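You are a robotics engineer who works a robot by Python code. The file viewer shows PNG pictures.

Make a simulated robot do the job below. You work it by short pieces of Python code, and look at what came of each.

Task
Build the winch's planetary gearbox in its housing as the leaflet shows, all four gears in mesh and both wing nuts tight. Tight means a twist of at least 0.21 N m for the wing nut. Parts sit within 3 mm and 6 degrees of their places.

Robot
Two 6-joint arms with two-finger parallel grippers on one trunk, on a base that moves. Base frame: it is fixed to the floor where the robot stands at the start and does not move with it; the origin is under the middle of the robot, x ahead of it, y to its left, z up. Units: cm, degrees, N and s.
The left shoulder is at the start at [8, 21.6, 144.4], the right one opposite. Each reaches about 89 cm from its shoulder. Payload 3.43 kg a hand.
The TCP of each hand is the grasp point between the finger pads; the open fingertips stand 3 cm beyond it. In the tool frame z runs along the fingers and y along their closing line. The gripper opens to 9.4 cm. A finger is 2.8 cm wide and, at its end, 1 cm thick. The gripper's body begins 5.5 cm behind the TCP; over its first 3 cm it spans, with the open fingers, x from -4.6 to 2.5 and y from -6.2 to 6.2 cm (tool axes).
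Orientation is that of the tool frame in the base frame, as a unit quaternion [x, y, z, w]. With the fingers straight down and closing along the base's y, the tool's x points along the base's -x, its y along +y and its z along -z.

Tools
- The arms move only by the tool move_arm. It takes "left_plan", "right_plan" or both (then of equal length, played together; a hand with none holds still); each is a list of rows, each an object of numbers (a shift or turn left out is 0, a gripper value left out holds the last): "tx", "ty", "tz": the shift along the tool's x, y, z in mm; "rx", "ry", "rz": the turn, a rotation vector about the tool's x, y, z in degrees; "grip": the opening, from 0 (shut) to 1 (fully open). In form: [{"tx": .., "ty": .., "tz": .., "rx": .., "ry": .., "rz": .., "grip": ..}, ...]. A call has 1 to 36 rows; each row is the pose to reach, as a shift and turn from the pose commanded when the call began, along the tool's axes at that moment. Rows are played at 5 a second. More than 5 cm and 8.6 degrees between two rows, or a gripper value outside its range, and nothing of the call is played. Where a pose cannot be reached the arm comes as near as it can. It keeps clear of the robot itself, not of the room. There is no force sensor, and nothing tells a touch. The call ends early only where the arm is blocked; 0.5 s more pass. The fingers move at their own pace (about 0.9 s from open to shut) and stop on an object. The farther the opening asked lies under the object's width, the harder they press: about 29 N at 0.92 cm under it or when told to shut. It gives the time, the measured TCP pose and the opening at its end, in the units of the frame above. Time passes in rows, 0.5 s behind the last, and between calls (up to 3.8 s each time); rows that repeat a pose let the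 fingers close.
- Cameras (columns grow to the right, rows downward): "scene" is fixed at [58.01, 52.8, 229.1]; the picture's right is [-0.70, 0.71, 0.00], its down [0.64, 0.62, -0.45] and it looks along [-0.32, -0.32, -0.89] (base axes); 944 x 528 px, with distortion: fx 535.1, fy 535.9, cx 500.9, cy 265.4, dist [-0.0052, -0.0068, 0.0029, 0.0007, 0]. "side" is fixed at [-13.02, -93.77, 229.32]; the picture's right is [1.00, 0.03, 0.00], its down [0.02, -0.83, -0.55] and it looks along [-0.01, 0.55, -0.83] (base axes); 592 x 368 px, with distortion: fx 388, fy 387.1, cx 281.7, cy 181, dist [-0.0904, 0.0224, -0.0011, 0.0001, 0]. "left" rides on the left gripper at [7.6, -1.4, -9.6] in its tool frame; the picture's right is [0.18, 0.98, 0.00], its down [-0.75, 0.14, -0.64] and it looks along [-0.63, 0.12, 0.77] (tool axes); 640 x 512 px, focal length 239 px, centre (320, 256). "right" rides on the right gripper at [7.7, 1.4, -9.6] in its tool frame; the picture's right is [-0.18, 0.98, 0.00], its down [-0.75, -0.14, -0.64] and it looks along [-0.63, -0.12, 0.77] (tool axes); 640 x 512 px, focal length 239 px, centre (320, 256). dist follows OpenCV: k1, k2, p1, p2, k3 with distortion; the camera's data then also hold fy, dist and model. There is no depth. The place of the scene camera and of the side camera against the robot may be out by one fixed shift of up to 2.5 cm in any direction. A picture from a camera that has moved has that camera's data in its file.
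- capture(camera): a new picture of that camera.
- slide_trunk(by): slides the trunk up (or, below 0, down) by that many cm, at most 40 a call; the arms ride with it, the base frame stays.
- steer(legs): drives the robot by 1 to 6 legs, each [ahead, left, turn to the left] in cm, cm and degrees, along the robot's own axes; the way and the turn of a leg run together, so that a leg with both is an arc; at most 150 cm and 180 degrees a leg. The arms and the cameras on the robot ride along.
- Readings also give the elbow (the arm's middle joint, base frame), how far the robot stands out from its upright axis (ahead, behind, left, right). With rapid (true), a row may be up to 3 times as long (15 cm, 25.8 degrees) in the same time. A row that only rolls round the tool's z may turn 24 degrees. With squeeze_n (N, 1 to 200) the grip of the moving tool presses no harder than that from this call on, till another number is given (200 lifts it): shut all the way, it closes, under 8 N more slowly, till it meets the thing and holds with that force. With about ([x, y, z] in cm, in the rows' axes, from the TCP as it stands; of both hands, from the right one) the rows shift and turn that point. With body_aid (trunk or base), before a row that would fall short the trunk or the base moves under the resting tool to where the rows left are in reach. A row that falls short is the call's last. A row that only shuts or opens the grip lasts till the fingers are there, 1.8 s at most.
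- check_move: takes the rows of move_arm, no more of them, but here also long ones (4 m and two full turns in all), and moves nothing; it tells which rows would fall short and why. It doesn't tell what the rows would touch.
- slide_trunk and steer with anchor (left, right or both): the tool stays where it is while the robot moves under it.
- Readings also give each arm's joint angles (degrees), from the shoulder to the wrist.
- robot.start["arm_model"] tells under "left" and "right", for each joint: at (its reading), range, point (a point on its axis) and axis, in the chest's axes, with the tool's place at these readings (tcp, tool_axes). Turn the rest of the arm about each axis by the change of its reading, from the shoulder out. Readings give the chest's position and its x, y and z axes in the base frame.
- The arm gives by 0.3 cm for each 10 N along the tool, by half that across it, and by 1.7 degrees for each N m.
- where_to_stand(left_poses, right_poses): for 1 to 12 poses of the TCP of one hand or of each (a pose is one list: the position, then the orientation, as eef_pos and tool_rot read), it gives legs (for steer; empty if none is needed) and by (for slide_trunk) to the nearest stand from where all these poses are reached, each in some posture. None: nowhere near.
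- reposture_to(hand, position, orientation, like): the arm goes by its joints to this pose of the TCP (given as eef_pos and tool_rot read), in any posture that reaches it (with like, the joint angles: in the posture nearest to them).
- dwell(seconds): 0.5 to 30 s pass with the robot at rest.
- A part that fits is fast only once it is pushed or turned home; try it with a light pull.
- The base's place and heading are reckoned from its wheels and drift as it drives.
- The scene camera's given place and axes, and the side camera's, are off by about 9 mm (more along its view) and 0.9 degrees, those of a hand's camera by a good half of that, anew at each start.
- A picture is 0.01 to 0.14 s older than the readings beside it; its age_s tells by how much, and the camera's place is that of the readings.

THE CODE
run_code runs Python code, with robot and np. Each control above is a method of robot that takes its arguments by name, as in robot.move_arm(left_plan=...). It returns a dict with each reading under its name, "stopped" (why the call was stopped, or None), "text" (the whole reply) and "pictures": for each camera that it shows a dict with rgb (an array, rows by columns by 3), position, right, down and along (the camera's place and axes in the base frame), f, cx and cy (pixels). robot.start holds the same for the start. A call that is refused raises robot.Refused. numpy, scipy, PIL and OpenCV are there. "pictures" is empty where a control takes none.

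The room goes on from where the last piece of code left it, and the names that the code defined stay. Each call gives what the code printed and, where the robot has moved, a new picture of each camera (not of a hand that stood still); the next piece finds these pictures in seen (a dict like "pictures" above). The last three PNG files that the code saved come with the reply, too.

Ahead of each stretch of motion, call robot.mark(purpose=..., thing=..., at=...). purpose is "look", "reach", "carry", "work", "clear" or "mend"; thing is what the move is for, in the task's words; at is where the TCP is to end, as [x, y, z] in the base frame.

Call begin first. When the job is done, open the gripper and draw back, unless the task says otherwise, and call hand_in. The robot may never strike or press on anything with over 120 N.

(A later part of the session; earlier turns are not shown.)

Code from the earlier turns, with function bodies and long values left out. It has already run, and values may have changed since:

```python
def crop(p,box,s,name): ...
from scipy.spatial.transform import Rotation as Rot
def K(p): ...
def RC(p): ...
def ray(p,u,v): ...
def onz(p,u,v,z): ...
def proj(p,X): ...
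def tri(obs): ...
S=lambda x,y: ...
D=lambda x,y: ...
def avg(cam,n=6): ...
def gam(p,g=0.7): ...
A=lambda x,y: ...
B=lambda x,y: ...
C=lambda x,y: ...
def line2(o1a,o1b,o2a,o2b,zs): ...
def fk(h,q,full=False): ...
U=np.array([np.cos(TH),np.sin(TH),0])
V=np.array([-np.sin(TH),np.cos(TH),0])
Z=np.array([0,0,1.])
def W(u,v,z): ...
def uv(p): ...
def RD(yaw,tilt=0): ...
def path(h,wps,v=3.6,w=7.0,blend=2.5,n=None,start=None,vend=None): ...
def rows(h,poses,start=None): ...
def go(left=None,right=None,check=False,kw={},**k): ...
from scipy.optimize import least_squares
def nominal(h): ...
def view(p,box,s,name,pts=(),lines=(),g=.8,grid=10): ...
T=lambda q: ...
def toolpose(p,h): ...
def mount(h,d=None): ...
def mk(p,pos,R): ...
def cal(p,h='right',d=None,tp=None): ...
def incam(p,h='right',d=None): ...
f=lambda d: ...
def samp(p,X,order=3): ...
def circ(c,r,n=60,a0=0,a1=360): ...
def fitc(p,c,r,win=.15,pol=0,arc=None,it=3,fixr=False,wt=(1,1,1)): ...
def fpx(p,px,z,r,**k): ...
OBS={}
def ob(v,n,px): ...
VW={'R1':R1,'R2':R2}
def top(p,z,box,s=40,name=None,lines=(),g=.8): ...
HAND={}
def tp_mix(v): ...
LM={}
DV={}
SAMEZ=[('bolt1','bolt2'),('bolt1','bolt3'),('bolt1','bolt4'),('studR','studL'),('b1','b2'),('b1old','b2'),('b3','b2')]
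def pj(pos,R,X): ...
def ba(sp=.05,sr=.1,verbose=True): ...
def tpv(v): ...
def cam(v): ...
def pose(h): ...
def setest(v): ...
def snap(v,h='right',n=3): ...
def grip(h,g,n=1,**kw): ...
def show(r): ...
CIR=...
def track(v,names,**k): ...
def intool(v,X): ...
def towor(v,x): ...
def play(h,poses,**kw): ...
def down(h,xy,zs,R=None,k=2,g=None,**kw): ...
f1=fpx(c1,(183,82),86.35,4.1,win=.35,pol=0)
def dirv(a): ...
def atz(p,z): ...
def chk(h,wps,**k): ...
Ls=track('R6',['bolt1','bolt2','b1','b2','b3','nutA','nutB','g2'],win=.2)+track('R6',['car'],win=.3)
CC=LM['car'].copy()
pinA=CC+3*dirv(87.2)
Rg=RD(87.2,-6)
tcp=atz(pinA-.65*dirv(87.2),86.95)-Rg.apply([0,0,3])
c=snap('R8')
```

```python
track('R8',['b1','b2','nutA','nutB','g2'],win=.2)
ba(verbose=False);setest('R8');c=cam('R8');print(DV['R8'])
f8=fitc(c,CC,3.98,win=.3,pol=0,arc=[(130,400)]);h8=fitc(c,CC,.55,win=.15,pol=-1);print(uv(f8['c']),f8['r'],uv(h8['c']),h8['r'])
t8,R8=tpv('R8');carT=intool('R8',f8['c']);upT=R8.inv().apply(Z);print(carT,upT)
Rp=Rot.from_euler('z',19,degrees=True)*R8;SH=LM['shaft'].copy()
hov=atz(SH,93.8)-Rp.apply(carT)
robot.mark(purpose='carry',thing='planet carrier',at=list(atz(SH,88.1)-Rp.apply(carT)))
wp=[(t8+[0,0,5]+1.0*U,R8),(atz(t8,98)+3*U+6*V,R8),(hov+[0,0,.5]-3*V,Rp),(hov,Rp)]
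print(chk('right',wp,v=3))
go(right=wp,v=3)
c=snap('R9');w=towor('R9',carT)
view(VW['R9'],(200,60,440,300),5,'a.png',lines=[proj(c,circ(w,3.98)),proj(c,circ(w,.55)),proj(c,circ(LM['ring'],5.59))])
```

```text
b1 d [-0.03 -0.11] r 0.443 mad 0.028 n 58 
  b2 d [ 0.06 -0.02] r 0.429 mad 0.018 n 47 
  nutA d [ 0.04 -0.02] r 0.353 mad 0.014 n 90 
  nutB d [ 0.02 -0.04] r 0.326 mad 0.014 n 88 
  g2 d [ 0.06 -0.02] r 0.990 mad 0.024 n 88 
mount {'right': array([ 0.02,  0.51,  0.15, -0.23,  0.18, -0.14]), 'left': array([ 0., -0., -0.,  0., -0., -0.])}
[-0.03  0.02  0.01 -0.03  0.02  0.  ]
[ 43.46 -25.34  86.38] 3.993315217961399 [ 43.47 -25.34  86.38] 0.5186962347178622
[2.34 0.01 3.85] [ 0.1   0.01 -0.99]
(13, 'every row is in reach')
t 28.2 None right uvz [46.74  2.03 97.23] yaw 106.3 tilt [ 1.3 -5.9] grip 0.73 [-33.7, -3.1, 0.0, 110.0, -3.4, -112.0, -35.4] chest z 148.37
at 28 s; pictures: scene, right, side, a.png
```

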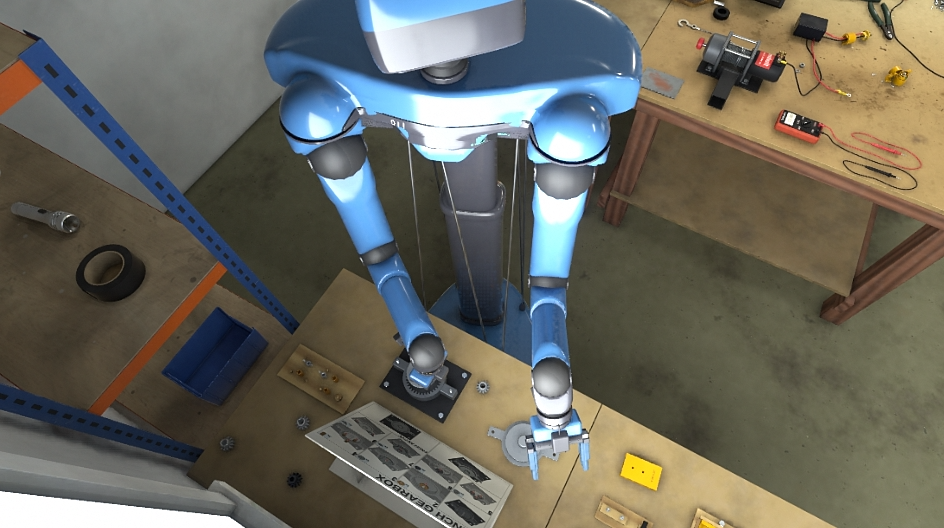

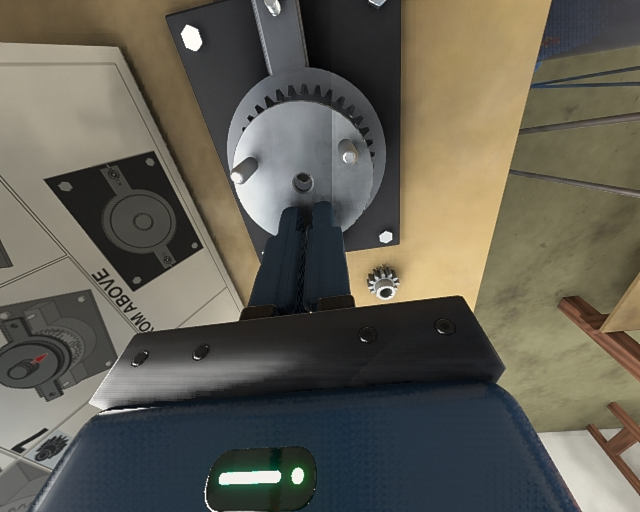

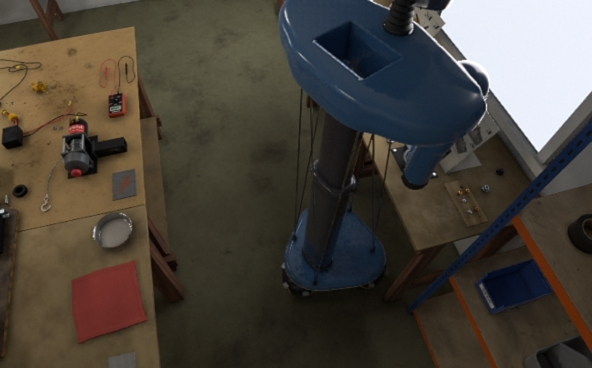

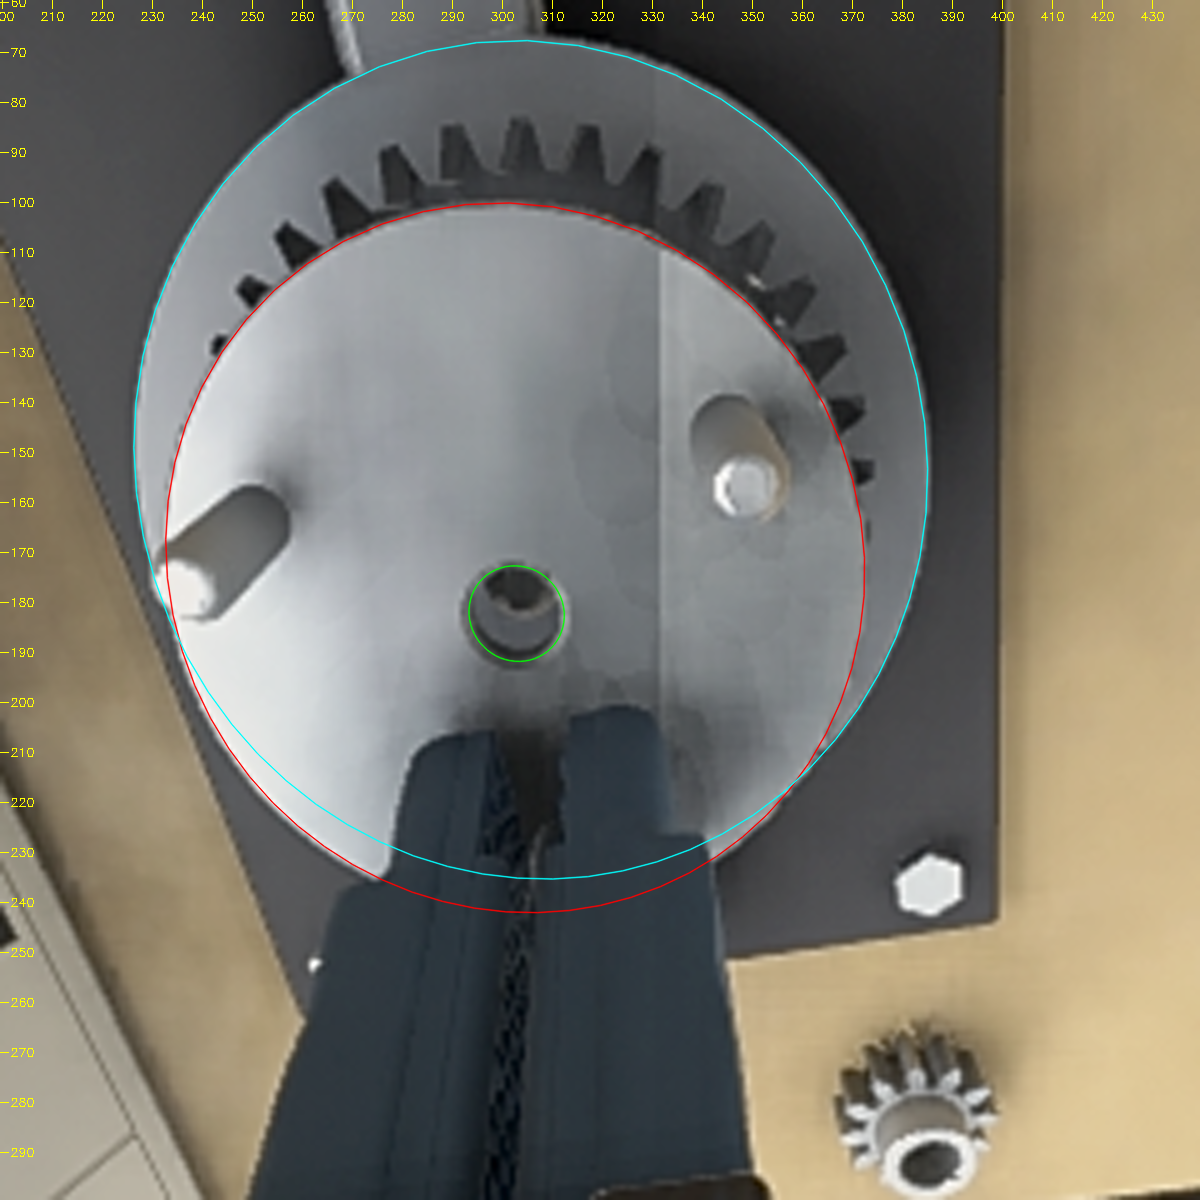

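```python
def loc(v,sp=.06,sr=.1):
    t,R=tp_mix(v);ns=[n for n in OBS if v in OBS[n]];X=np.array([LM[n] for n in ns]);px=np.array([OBS[n][v] for n in ns]);mp,mr=mount(HAND[v])
    def f(x):
        R_=Rot.from_rotvec(np.radians(x[3:]))*R;return np.r_[(pj(t+x[:3]+R_.apply(mp),R_*mr,X)+.5-px).ravel()/.25,x[:3]/sp,x[3:]/sr]
    s=least_squares(f,np.zeros(6),loss='soft_l1',f_scale=2);DV[v]=s.x;setest(v);print('loc',v,s.x,'rms px %.2f'%(np.sqrt((f(s.x)[:-6]**2).mean())*.25));return cam(v)
c=cam('R9');CIR['g1']=(.97,1);LM['g1']=onz(c,385.5,292.5,88.4)
track('R9',['bolt2','bolt3','g1'],win=.2);track('R9',['ring'],arc=[(180,275),(297,385)],win=.3)
ba(verbose=False);setest('R9');c=cam('R9');print(DV['R9'],uv(LM['g1']))
carT=intool('R8',fitc(cam('R8'),CC,3.98,win=.3,pol=0,arc=[(130,400)])['c'])
w=towor('R9',carT);f9=fitc(c,w,3.99,win=.15,pol=1,arc=[(150,215),(250,330),(360,420)]);print('held',uv(w),uv(f9['c']),f9['r'],f9['mad'],'shaft',uv(LM['shaft']))
print('level',np.degrees(tpv('R9')[1].apply(upT)[:2]))
```

```text
bolt2 d [-0.06 -0.03] r 0.612 mad 0.016 n 90 
  bolt3 d [-0.02 -0.03] r 0.634 mad 0.024 n 90 
  g1 d [-0.01  0.01] r 0.993 mad 0.020 n 88 
  ring d [-0.04 -0.03] r 5.596 mad 0.005 n 62 
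mount {'right': array([ 0.02,  0.51,  0.14, -0.21,  0.18, -0.17]), 'left': array([ 0., -0., -0., -0., -0.,  0.])}
[ 0.01  0.02  0.01  0.01 -0.02  0.05] [41.35 13.8  88.4 ]
held [46.88 -0.68 93.73] [46.89 -0.64 93.73] 3.9958463139409934 0.01045072433184302 shaft [46.91 -0.66 92.56]
level [-0.21  0.11]
at 28 s; pictures: none, as the robot has not moved
```

```python
p,R=pose('right');d=LM['shaft']-f9['c']
down('right',p+d,p[2]-np.array([.3,.6,.9,1.2,1.5,1.9,2.5,3.2,3.9,4.6,5.1,5.4,5.55]))
c=snap('R10');track('R10',['bolt2','bolt3','g1','shaft'],win=.2);track('R10',['ring'],arc=[(170,275),(297,400)],win=.3);c=loc('R10')
w=towor('R10',carT);print(uv(w))
view(VW['R10'],(180,60,440,300),5,'a.png',lines=[proj(c,circ(w,3.98)),proj(c,circ(w,.55)),proj(c,circ(LM['ring'],5.59))])
```

```text
t 31.1 None right uvz [46.79  2.1  91.71] yaw 106.3 tilt [ 1.2 -5.8] grip 0.73 [-33.6, -4.0, 0.0, 101.0, -3.1, -102.0, -34.9] chest z 148.37
  bolt2 d [0.04 0.04] r 0.609 mad 0.015 n 62 
  bolt3 d [ 0.11 -0.01] r 0.643 mad 0.018 n 90 
  g1 d [-0.06  0.05] r 0.965 mad 0.029 n 47 
  shaft d [ 0.07 -0.  ] r 0.317 mad 0.009 n 86 
  ring d [0.08 0.02] r 5.567 mad 0.004 n 70 
loc R10 [-0.06 -0.03  0.03 -0.09 -0.07 -0.04] rms px 0.48
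[46.87 -0.68 88.19]
at 31 s; pictures: scene, right, side, a.png
```

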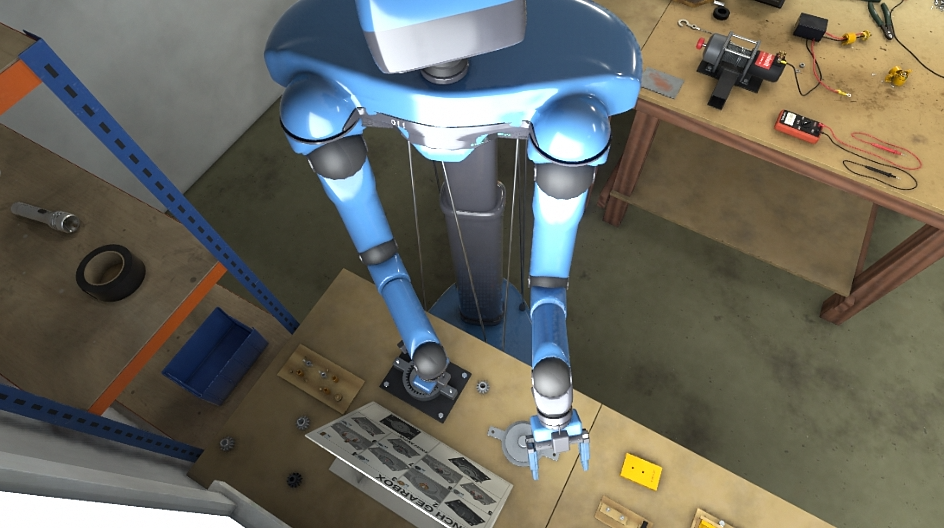

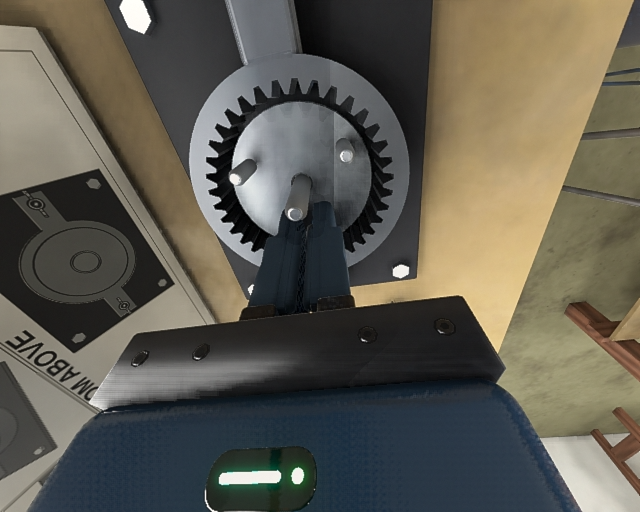

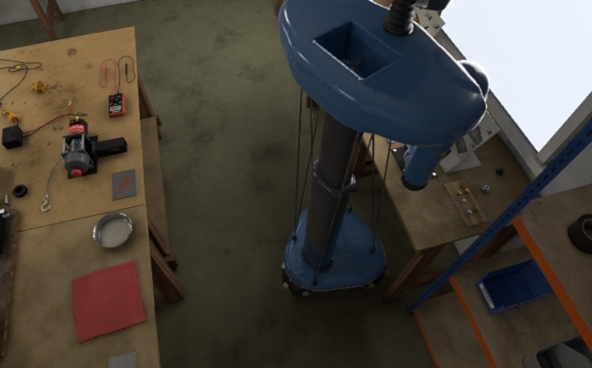

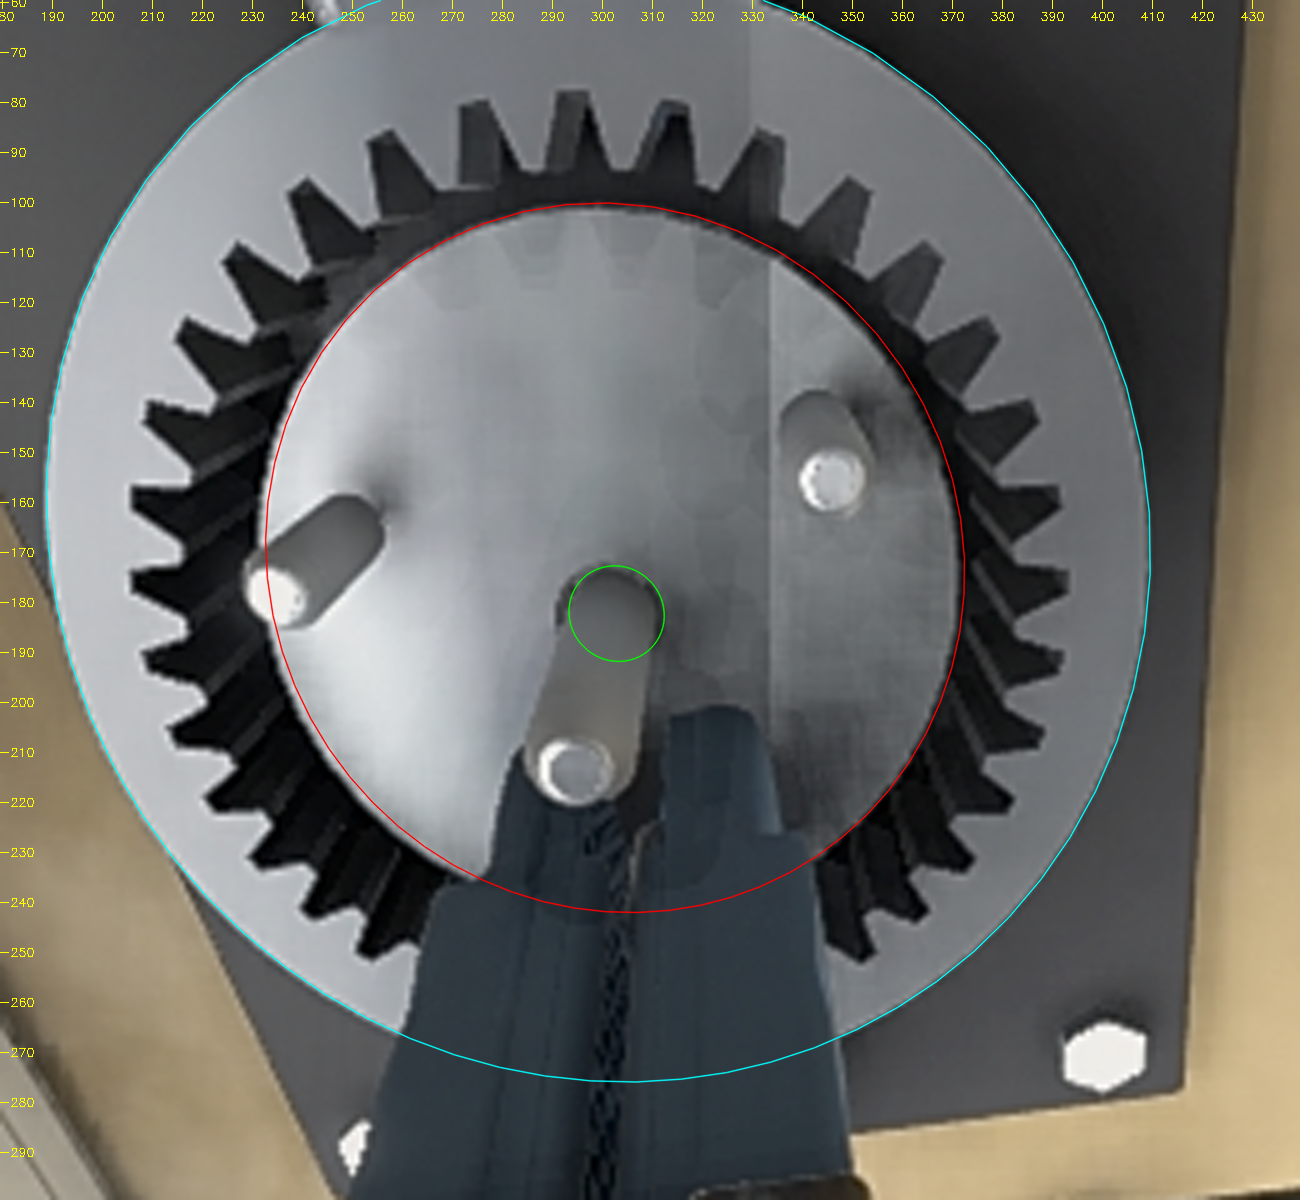

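```python
OBS['g1'].pop('R10');OBS['bolt2'].pop('R10');loc('R10')
p,R=pose('right')
robot.mark(purpose='clear',thing='planet carrier',at=list(atz(p,96.5)))
grip('right',.14)
c=snap('R11');track('R11',['bolt3','shaft'],win=.2);track('R11',['ring'],arc=[(170,275),(297,400)],win=.3);c=loc('R11')
for z in(88,88.1,88.2):
    f_=fitc(c,atz(SH,z),3.99,win=.2,pol=1,arc=[(160,400)]);print(z,uv(f_['c']-SH),f_['r'].round(3),f_['mad'].round(3))
view(VW['R11'],(180,60,440,300),4,'a.png',lines=[f_['line']])
Rb=RD(106);gb=atz(LM['b2'],90.6)-Rb.apply([-.6,0,0])
robot.mark(purpose='reach',thing='bushing',at=list(gb))
wp=[(atz(p,97.8),R,.14),(W(54,-16,97.3),Rb,.24),(atz(gb,95.5),Rb,.24),(atz(gb,93.2),Rb,.24)]
print(chk('right',wp))
go(right=wp)
c=snap('R12');Ls=track('R12',['b1','b2','b3','nutA','nutB','g2','sun','bolt1'],win=.2);c=loc('R12')
view(VW['R12'],(100,0,500,300),4,'b.png',lines=Ls)
```

```text
loc R10 [-0.07 -0.04  0.04 -0.03  0.03  0.03] rms px 0.12
t 31.7 None right uvz [47.    1.8  91.72] yaw 106.2 tilt [ 1.2 -5.8] grip 1.33 [-33.4, -4.1, 0.0, 101.0, -3.1, -102.0, -35.0] chest z 148.37
  bolt3 d [ 0.05 -0.01] r 0.649 mad 0.021 n 90 
  shaft d [ 0.05 -0.02] r 0.324 mad 0.008 n 87 
  ring d [ 0.07 -0.02] r 5.612 mad 0.004 n 70 
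loc R11 [-0.06  0.01 -0.01 -0.02  0.   -0.01] rms px 0.07
Traceback (most recent call last):
  File "code31", line 8, in <module>
    f_=fitc(c,atz(SH,z),3.99,win=.2,pol=1,arc=[(160,400)]);print(z,uv(f_['c']-SH),f_['r'].round(3),f_['mad'].round(3))
                                                                                                   ^^^^^^^^^^^^^^^
AttributeError: 'float' object has no attribute 'round'
at 32 s; pictures: scene, right, side
```

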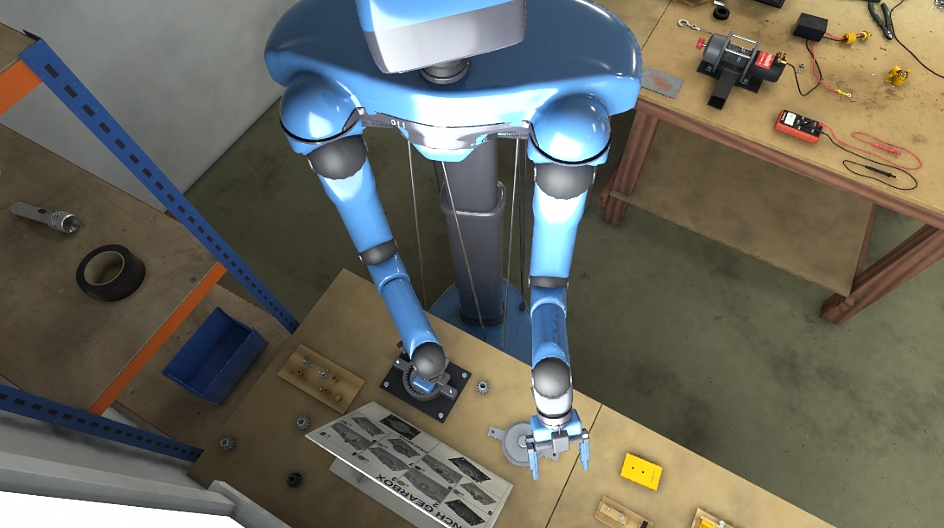

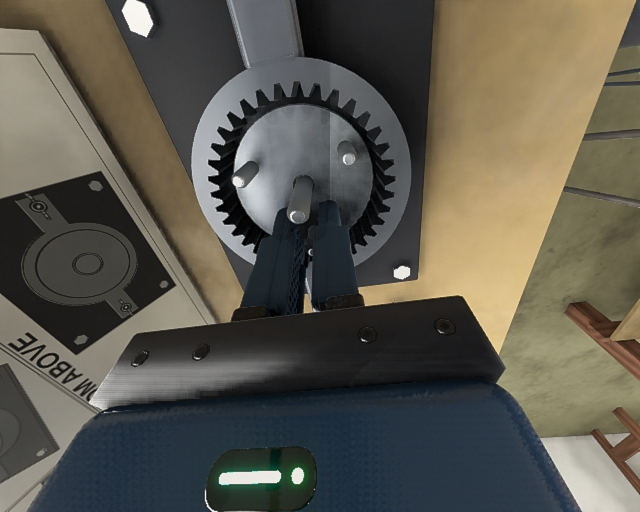

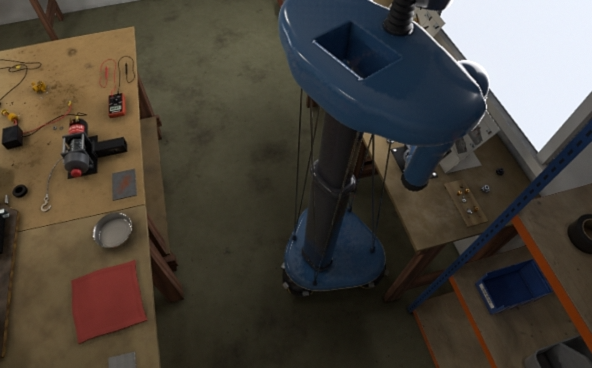

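```python
CMD={};HIST=[]
def mv(**a):
    for h in('left','right'):
        if h+'_plan' in a:
            if h not in CMD: CMD[h]=pose(h)
    r=robot.move_arm(**a)
    for h in('left','right'):
        if h+'_plan' in a:
            L=a[h+'_plan'][-1];p,R=CMD[h]
            CMD[h]=(p+R.apply([L.get(k,0)/10 for k in('tx','ty','tz')]),R*Rot.from_rotvec(np.radians([L.get(k,0) for k in('rx','ry','rz')])))
            e=np.array(r[h+'_eef_pos'])-CMD[h][0];er=np.degrees((Rot.from_quat(r[h+'_tool_rot'])*CMD[h][1].inv()).as_rotvec());HIST.append((h,r['t'],e,er));print('   meas-cmd',h,uv(e),er)
    for l in r['text'].split('\n'):
        if 'short' in l or 'block' in l or 'back' in l: print('!!',l)
    return show(r)
def play(h,poses,**kw): return mv(**{h+'_plan':rows(h,poses)},**kw)
def grip(h,g,n=1,**kw): return mv(**{h+'_plan':[{'grip':g}]*n},**kw)
def go(left=None,right=None,kw={},**k):
    pl={h:path(h,w,**k) for h,w in(('left',left),('right',right)) if w}
    N=max(len(x) for x in pl.values())
    if len(pl)>1: pl={h:path(h,w,**{**k,'n':N}) for h,w in(('left',left),('right',right))}
    a={h+'_plan':rows(h,x) for h,x in pl.items()}
    t=robot.check_move(**a)['text']
    if 'every row' not in t: raise Exception(t)
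    return mv(**a,**kw)
for z in(87.9,88,88.1,88.2):
    f_=fitc(c,atz(SH,z),3.99,win=.2,pol=1,arc=[(160,400)]);print(z,uv(f_['c']-SH),round(f_['r'],3),round(f_['mad'],3))
view(VW['R11'],(180,60,440,300),4,'a.png',lines=[f_['line']])
p,R=pose('right')
Rb=RD(106);gb=atz(LM['b2'],90.6)-Rb.apply([-.6,0,0])
robot.mark(purpose='reach',thing='bushing',at=list(gb))
wp=[(atz(p,97.8),R,.14),(W(54,-16,97.3),Rb,.24),(atz(gb,95.5),Rb,.24),(atz(gb,93.2),Rb,.24)]
go(right=wp)
c=snap('R12');Ls=track('R12',['b1','b2','b3','nutA','nutB','g2','sun','bolt1'],win=.2);c=loc('R12')
view(VW['R12'],(100,0,500,300),4,'b.png',lines=Ls)
```

```text
87.9 [ 0.06  0.08 -4.66] 4.066 0.008
88 [ 0.05  0.05 -4.56] 4.037 0.008
88.1 [ 0.03  0.02 -4.46] 4.008 0.008
88.2 [ 0.02 -0.01 -4.36] 3.979 0.008
   meas-cmd right [-0.2   0.08  0.05] [-0.16 -0.02 -0.15]
t 34.7 None right uvz [ 61.91 -22.04  93.25] yaw 105.8 tilt [ 0.  -0.2] grip 2.23 [20.1, -3.5, 0.0, 103.3, -0.1, -99.8, -87.6] chest z 148.37
  b1 d [-0.01 -0.08] r 0.429 mad 0.014 n 90 
  b2 d [-0.02 -0.07] r 0.438 mad 0.011 n 90 
  b3 d [ 0.03 -0.08] r 0.433 mad 0.006 n 90 
  nutA d [-0.02 -0.1 ] r 0.331 mad 0.007 n 90 
  nutB d [ 0.03 -0.1 ] r 0.329 mad 0.005 n 90 
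  g2 d [-0.02 -0.06] r 0.965 mad 0.012 n 90 
  sun d [ 0.   -0.11] r 0.528 mad 0.018 n 90 
  bolt1 d [-0.06 -0.08] r 0.642 mad 0.023 n 86 
loc R12 [-0.03  0.08 -0.01  0.01 -0.04 -0.08] rms px 0.27
at 35 s; pictures: scene, right, side, a.png, b.png
```

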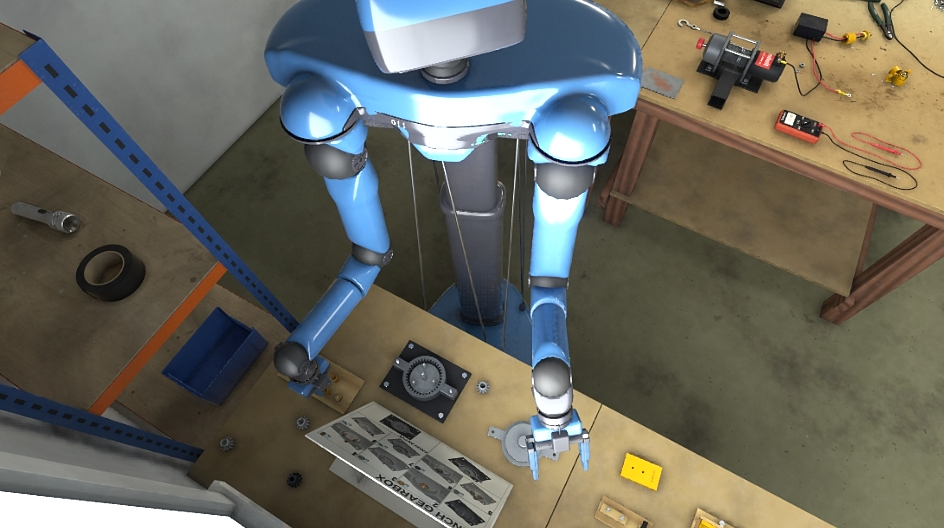

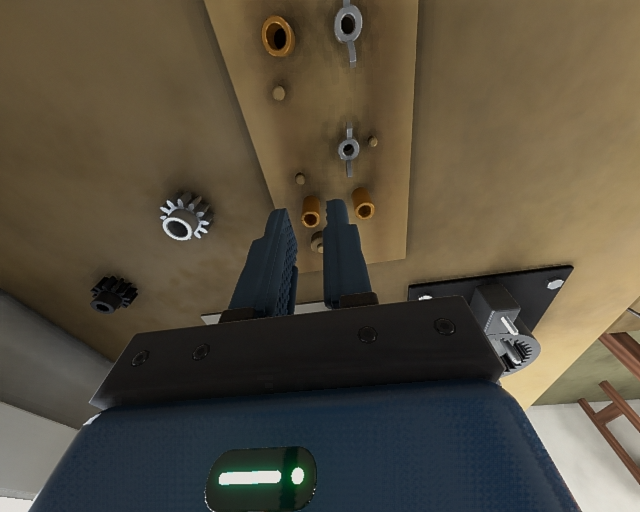

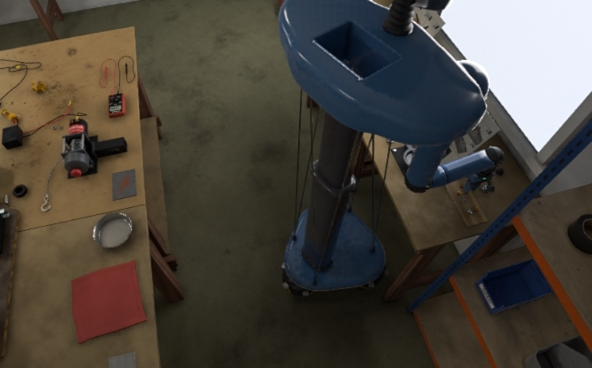

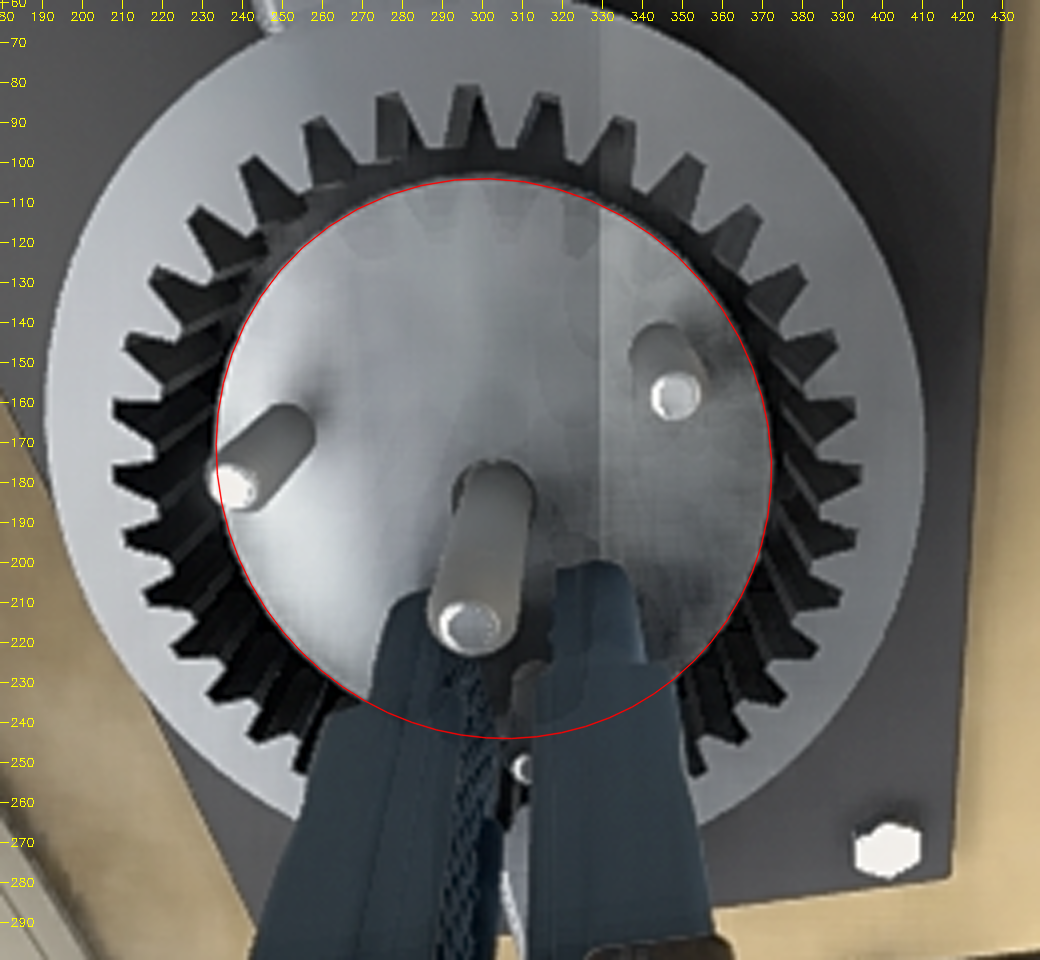

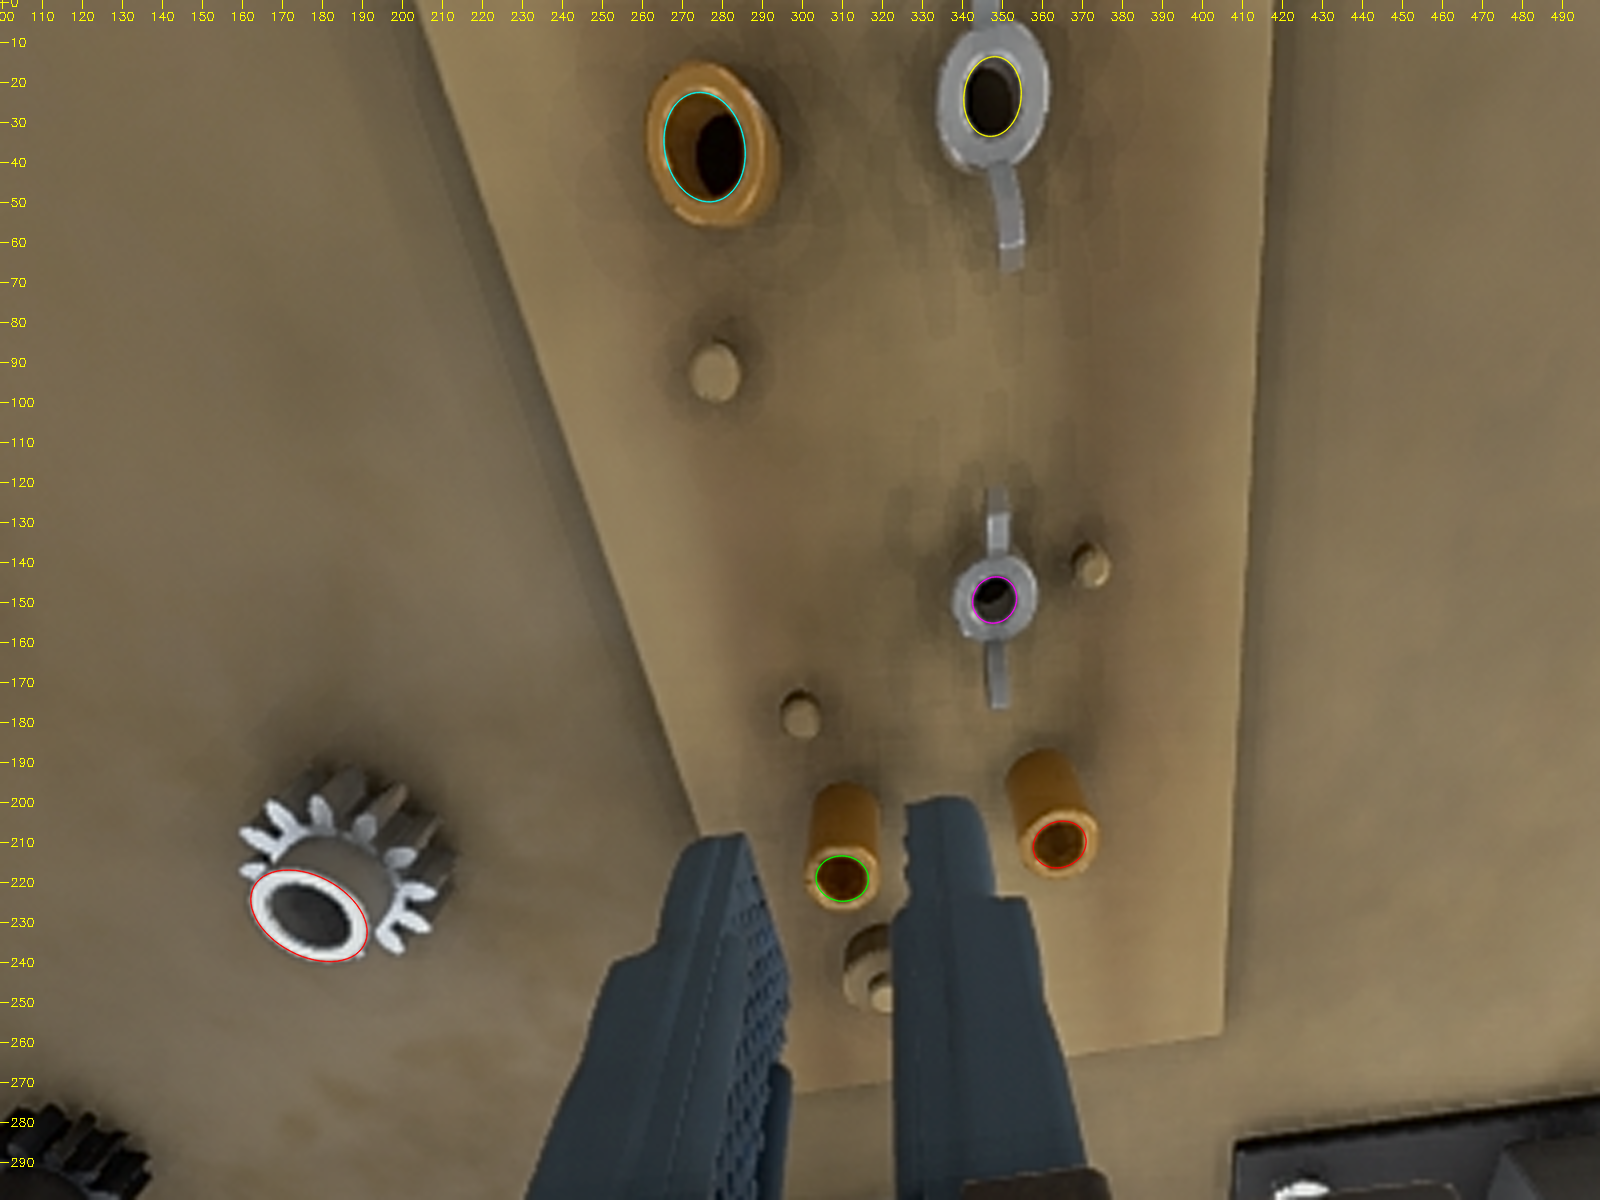

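```python
ba(verbose=False);setest('R12');print({n:uv(LM[n]) for n in('b1','b2','b3','shaft')})
gb=atz(LM['b2'],90.6)-Rb.apply([-.6,0,0])
go(right=[(gb,Rb,.2)],v=1.5)
grip('right',0,squeeze_n=18)
c=snap('R13');Ls=track('R13',['b1','b3','nutA','nutB','g2','sun'],win=.2);c=loc('R13')
print('in tool',intool('R13',LM['b2']))
view(VW['R13'],(260,170,370,280),9,'a.png',lines=[proj(c,circ(LM['b2'],.62)),proj(c,circ(LM['b2']-[0,0,2.4],.62))])
```

```text
mount {'right': array([-0.  ,  0.52,  0.14, -0.21,  0.25, -0.08]), 'left': array([-0.,  0., -0., -0.,  0., -0.])}
{'b1': array([ 58.48, -21.51,  88.82]), 'b2': array([ 62.1 , -21.55,  88.82]), 'b3': array([ 61.65, -30.64,  88.82]), 'shaft': array([46.94, -0.66, 92.54])}
   meas-cmd right [-0.15  0.24 -0.02] [-0.21 -0.09  0.03]
t 35.9 None right uvz [ 62.14 -22.03  90.53] yaw 106.3 tilt [ 0.  -0.2] grip 1.93 [20.3, -3.1, 0.0, 98.1, -0.1, -95.0, -88.3] chest z 148.37
   meas-cmd right [0.01 0.27 0.13] [-0.23  0.07  0.03]
t 37.1 None right uvz [ 62.3  -22.    90.68] yaw 106.3 tilt [-0.1 -0.2] grip 1.21 [20.3, -3.0, 0.0, 98.0, -0.1, -95.1, -88.2] chest z 148.37
  b1 d [0.02 0.05] r 0.439 mad 0.014 n 90 
  b3 d [0.03 0.02] r 0.429 mad 0.006 n 90 
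  nutA d [0.01 0.01] r 0.334 mad 0.004 n 90 
  nutB d [0.03 0.02] r 0.334 mad 0.005 n 81 
  g2 d [0.01 0.03] r 0.960 mad 0.009 n 90 
  sun d [-0.    0.04] r 0.541 mad 0.020 n 87 
loc R13 [-0.01 -0.03 -0.01 -0.01 -0.04 -0.06] rms px 0.14
in tool [-0.53  0.13  1.79]
at 37 s; pictures: scene, right, side, a.png
```

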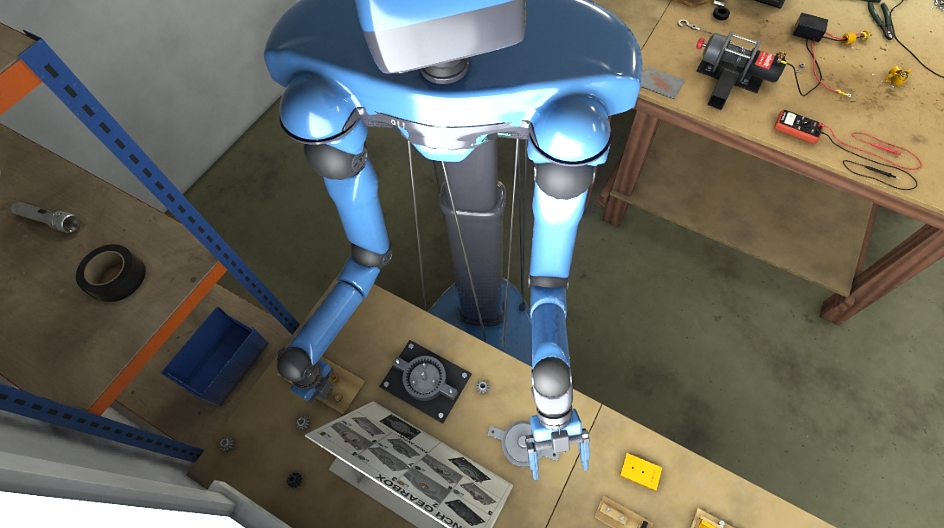

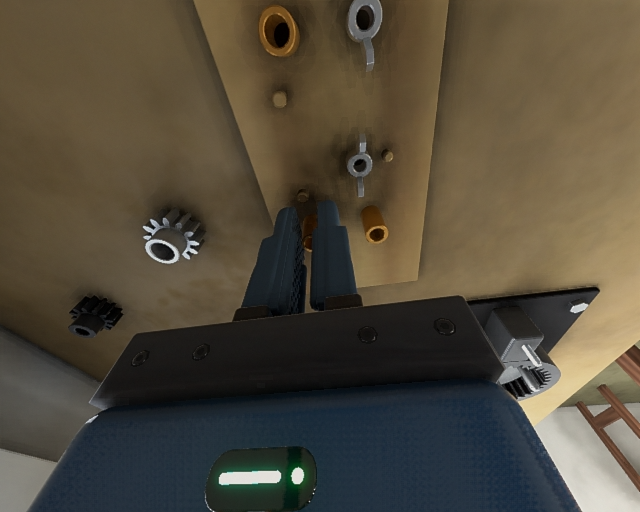

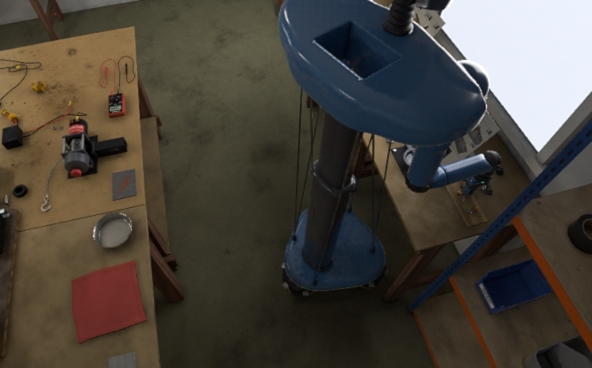

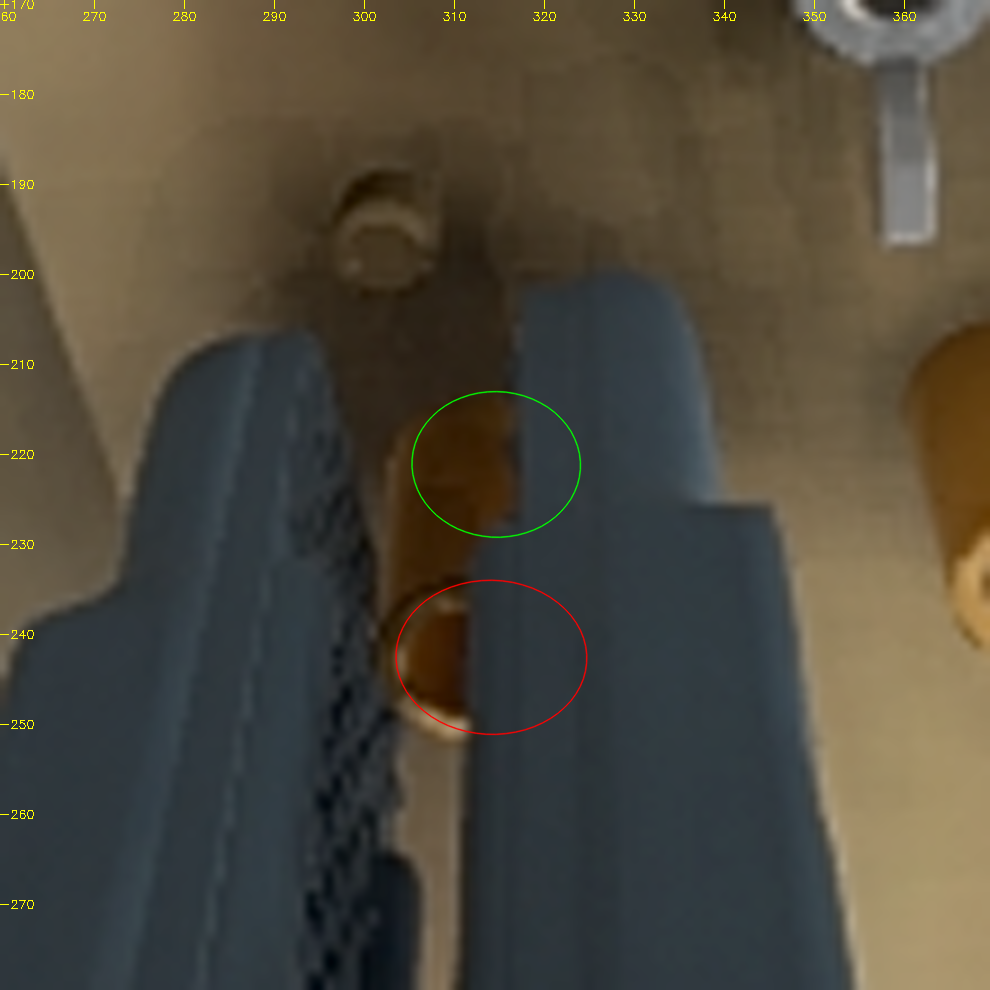

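```python
SH=LM['shaft'].copy();c=cam('R11');ZP=90.72
for px in[(348.3,158.2),(238,181),(311.3,251.5)]:
    X=onz(c,*px,ZP);d=X-SH;print(uv(X),np.hypot(*d[:2]).round(2),np.degrees(np.arctan2(d[1],d[0])).round(1))
bT=np.array([-.53,-.03,4.19])
P1=atz(SH+3*dirv(105.5),ZP);Rb=RD(105.5);hov=P1+[0,0,.8]-Rb.apply(bT)
robot.mark(purpose='carry',thing='bushing',at=list(atz(hov,92.45)))
p,R=pose('right')
go(right=[(p+[0,0,4],R),(W(55.5,-15.5,97.3),Rb),(atz(hov,97.8),Rb),(hov,Rb)],blend=2)
c=snap('R14');track('R14',['bolt2','bolt3','g1','shaft','studR'],win=.2);track('R14',['ring'],arc=[(180,275),(297,390)],win=.3);c=loc('R14')
w=towor('R14',bT);print(uv(w),uv(P1))
view(VW['R14'],(220,100,400,280),7,'a.png',lines=[proj(c,circ(w,.62))]+[proj(c,circ(atz(SH+3*dirv(a),ZP),.25)) for a in(105.5,225.5,345.5)])
```

```text
[44.4  -2.24 90.72] 2.99 -132.2
[49.62 -2.13 90.72] 3.06 -13.0
[46.99  2.32 90.72] 2.98 105.0
   meas-cmd right [-0.13  0.12  0.08] [-0.3  -0.1  -0.11]
t 40.0 None right uvz [46.85  1.72 95.81] yaw 105.4 tilt [ 0.1 -0.1] grip 1.21 [-31.5, -6.8, 0.0, 111.2, -0.1, -104.4, -35.5] chest z 148.37
  bolt2 d [ 0.03 -0.02] r 0.614 mad 0.017 n 80 
  bolt3 d [-0.05  0.02] r 0.636 mad 0.017 n 87 
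  g1 d [-0.02  0.04] r 0.994 mad 0.016 n 87 
  shaft d [-0.   -0.02] r 0.321 mad 0.007 n 82 
numpy/_core/fromnumeric.py:3860: RuntimeWarning: Mean of empty slice.
  return _methods._mean(a, axis=axis, dtype=dtype,
numpy/_core/_methods.py:144: RuntimeWarning: invalid value encountered in scalar divide
  ret = ret.dtype.type(ret / rcount)
  studR d [0. 0.] r 0.210 mad nan n 0 REJ
  ring d [0.   0.01] r 5.624 mad 0.004 n 63 
loc R14 [ 0.    0.02 -0.05 -0.03 -0.   -0.07] rms px 0.15
[46.89  2.25 91.61] [46.96  2.34 90.72]
at 40 s; pictures: scene, right, side, a.png
```

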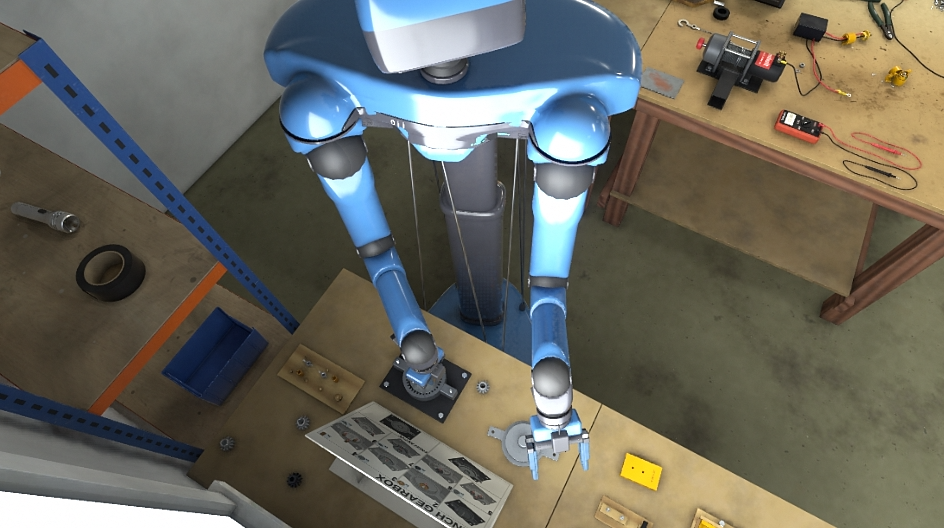

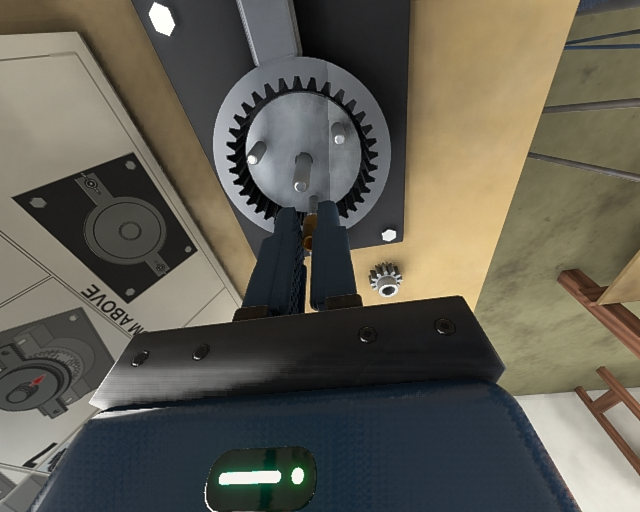

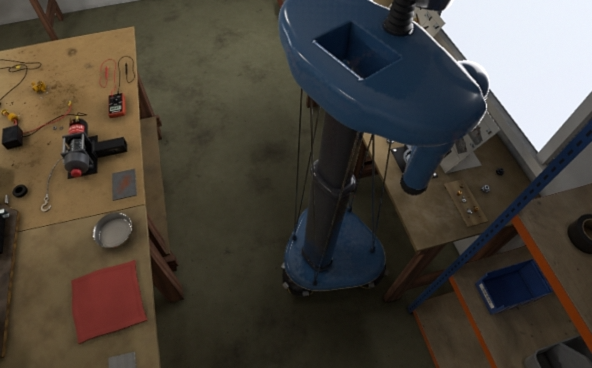

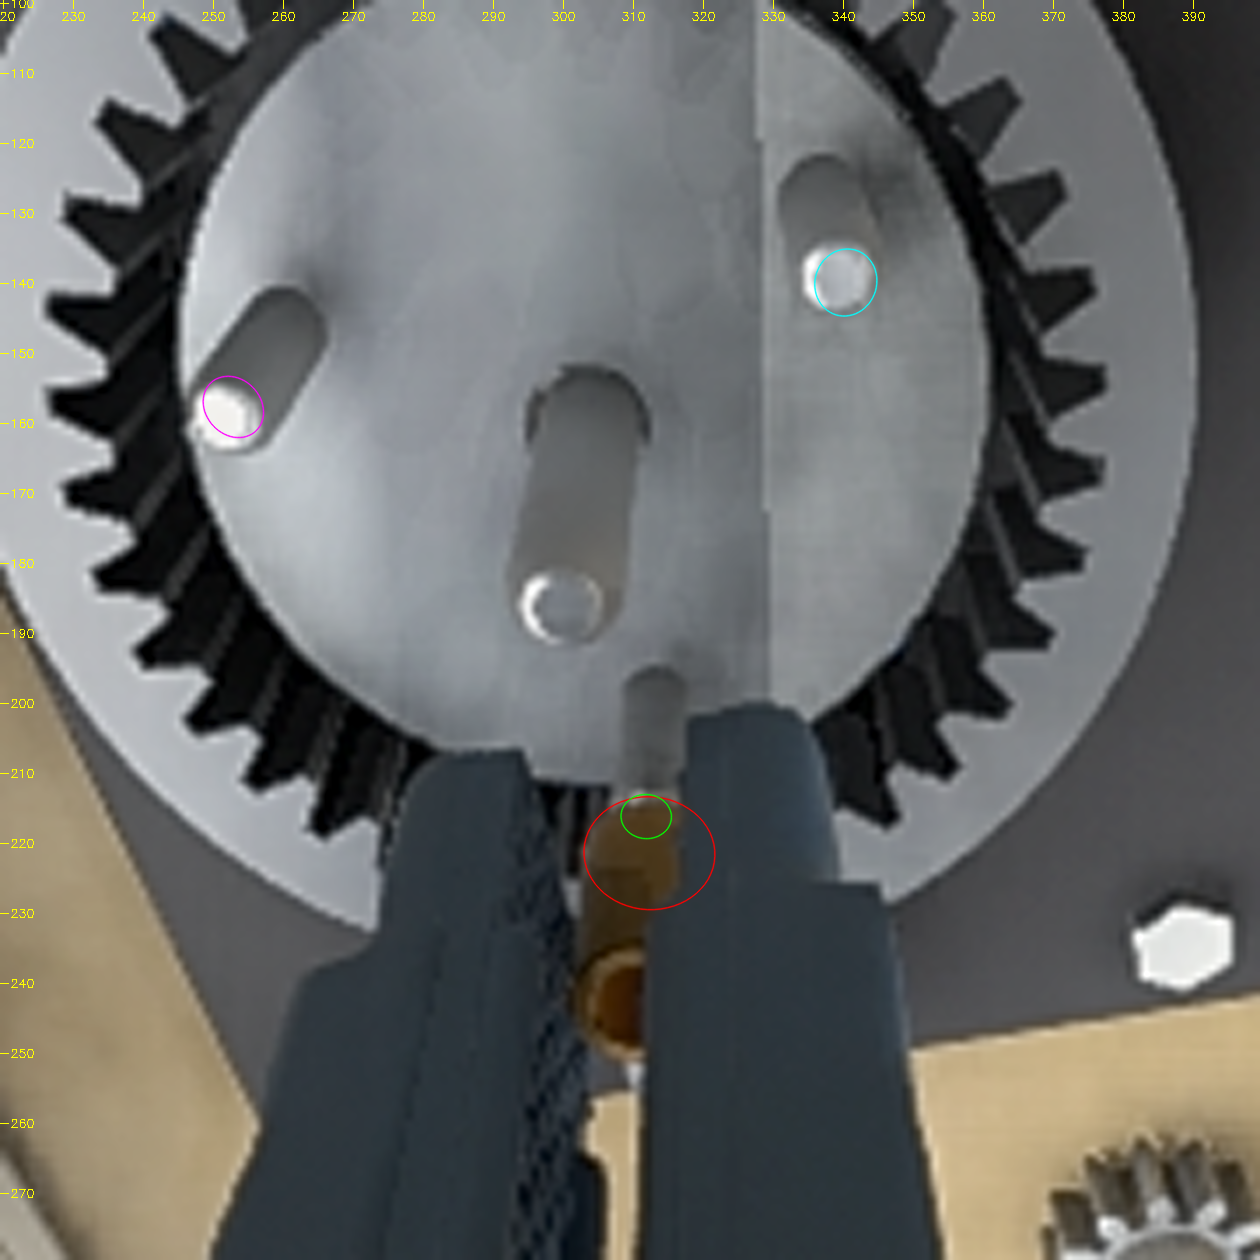

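```python
p,R=pose('right');d=P1-w
down('right',p+d,p[2]-np.array([.25,.5,.75,1.0,1.3,1.7,2.2,2.65,2.95]))
c=snap('R15');track('R15',['bolt3','g1','shaft'],win=.2);track('R15',['ring'],arc=[(180,275),(297,390)],win=.3);c=loc('R15')
w=towor('R15',bT);print(uv(w),uv(P1))
view(VW['R15'],(220,100,400,280),6,'a.png',lines=[proj(c,circ(w,.62)),proj(c,circ(w+[0,0,2.4],.62))]+[proj(c,circ(atz(SH+3*dirv(a),ZP),.25)) for a in(105.5,225.5,345.5)])
```

```text
meas-cmd right [-0.12  0.14 -0.04] [-0.3  -0.1  -0.11]
t 42.2 None right uvz [46.94  1.85 92.74] yaw 105.4 tilt [ 0.1 -0.1] grip 1.21 [-31.4, -7.0, 0.0, 105.9, -0.1, -98.9, -35.5] chest z 148.37
  bolt3 d [ 0.03 -0.01] r 0.643 mad 0.020 n 90 
  g1 d [0.08 0.05] r 0.894 mad 0.028 n 76 REJ
  shaft d [0.   0.01] r 0.325 mad 0.006 n 83 
  ring d [0.03 0.03] r 5.574 mad 0.003 n 63 
loc R15 [-0.01 -0.03  0.03 -0.01  0.04 -0.01] rms px 0.14
[47.    2.38 88.55] [46.96  2.34 90.72]
at 42 s; pictures: scene, right, side, a.png
```

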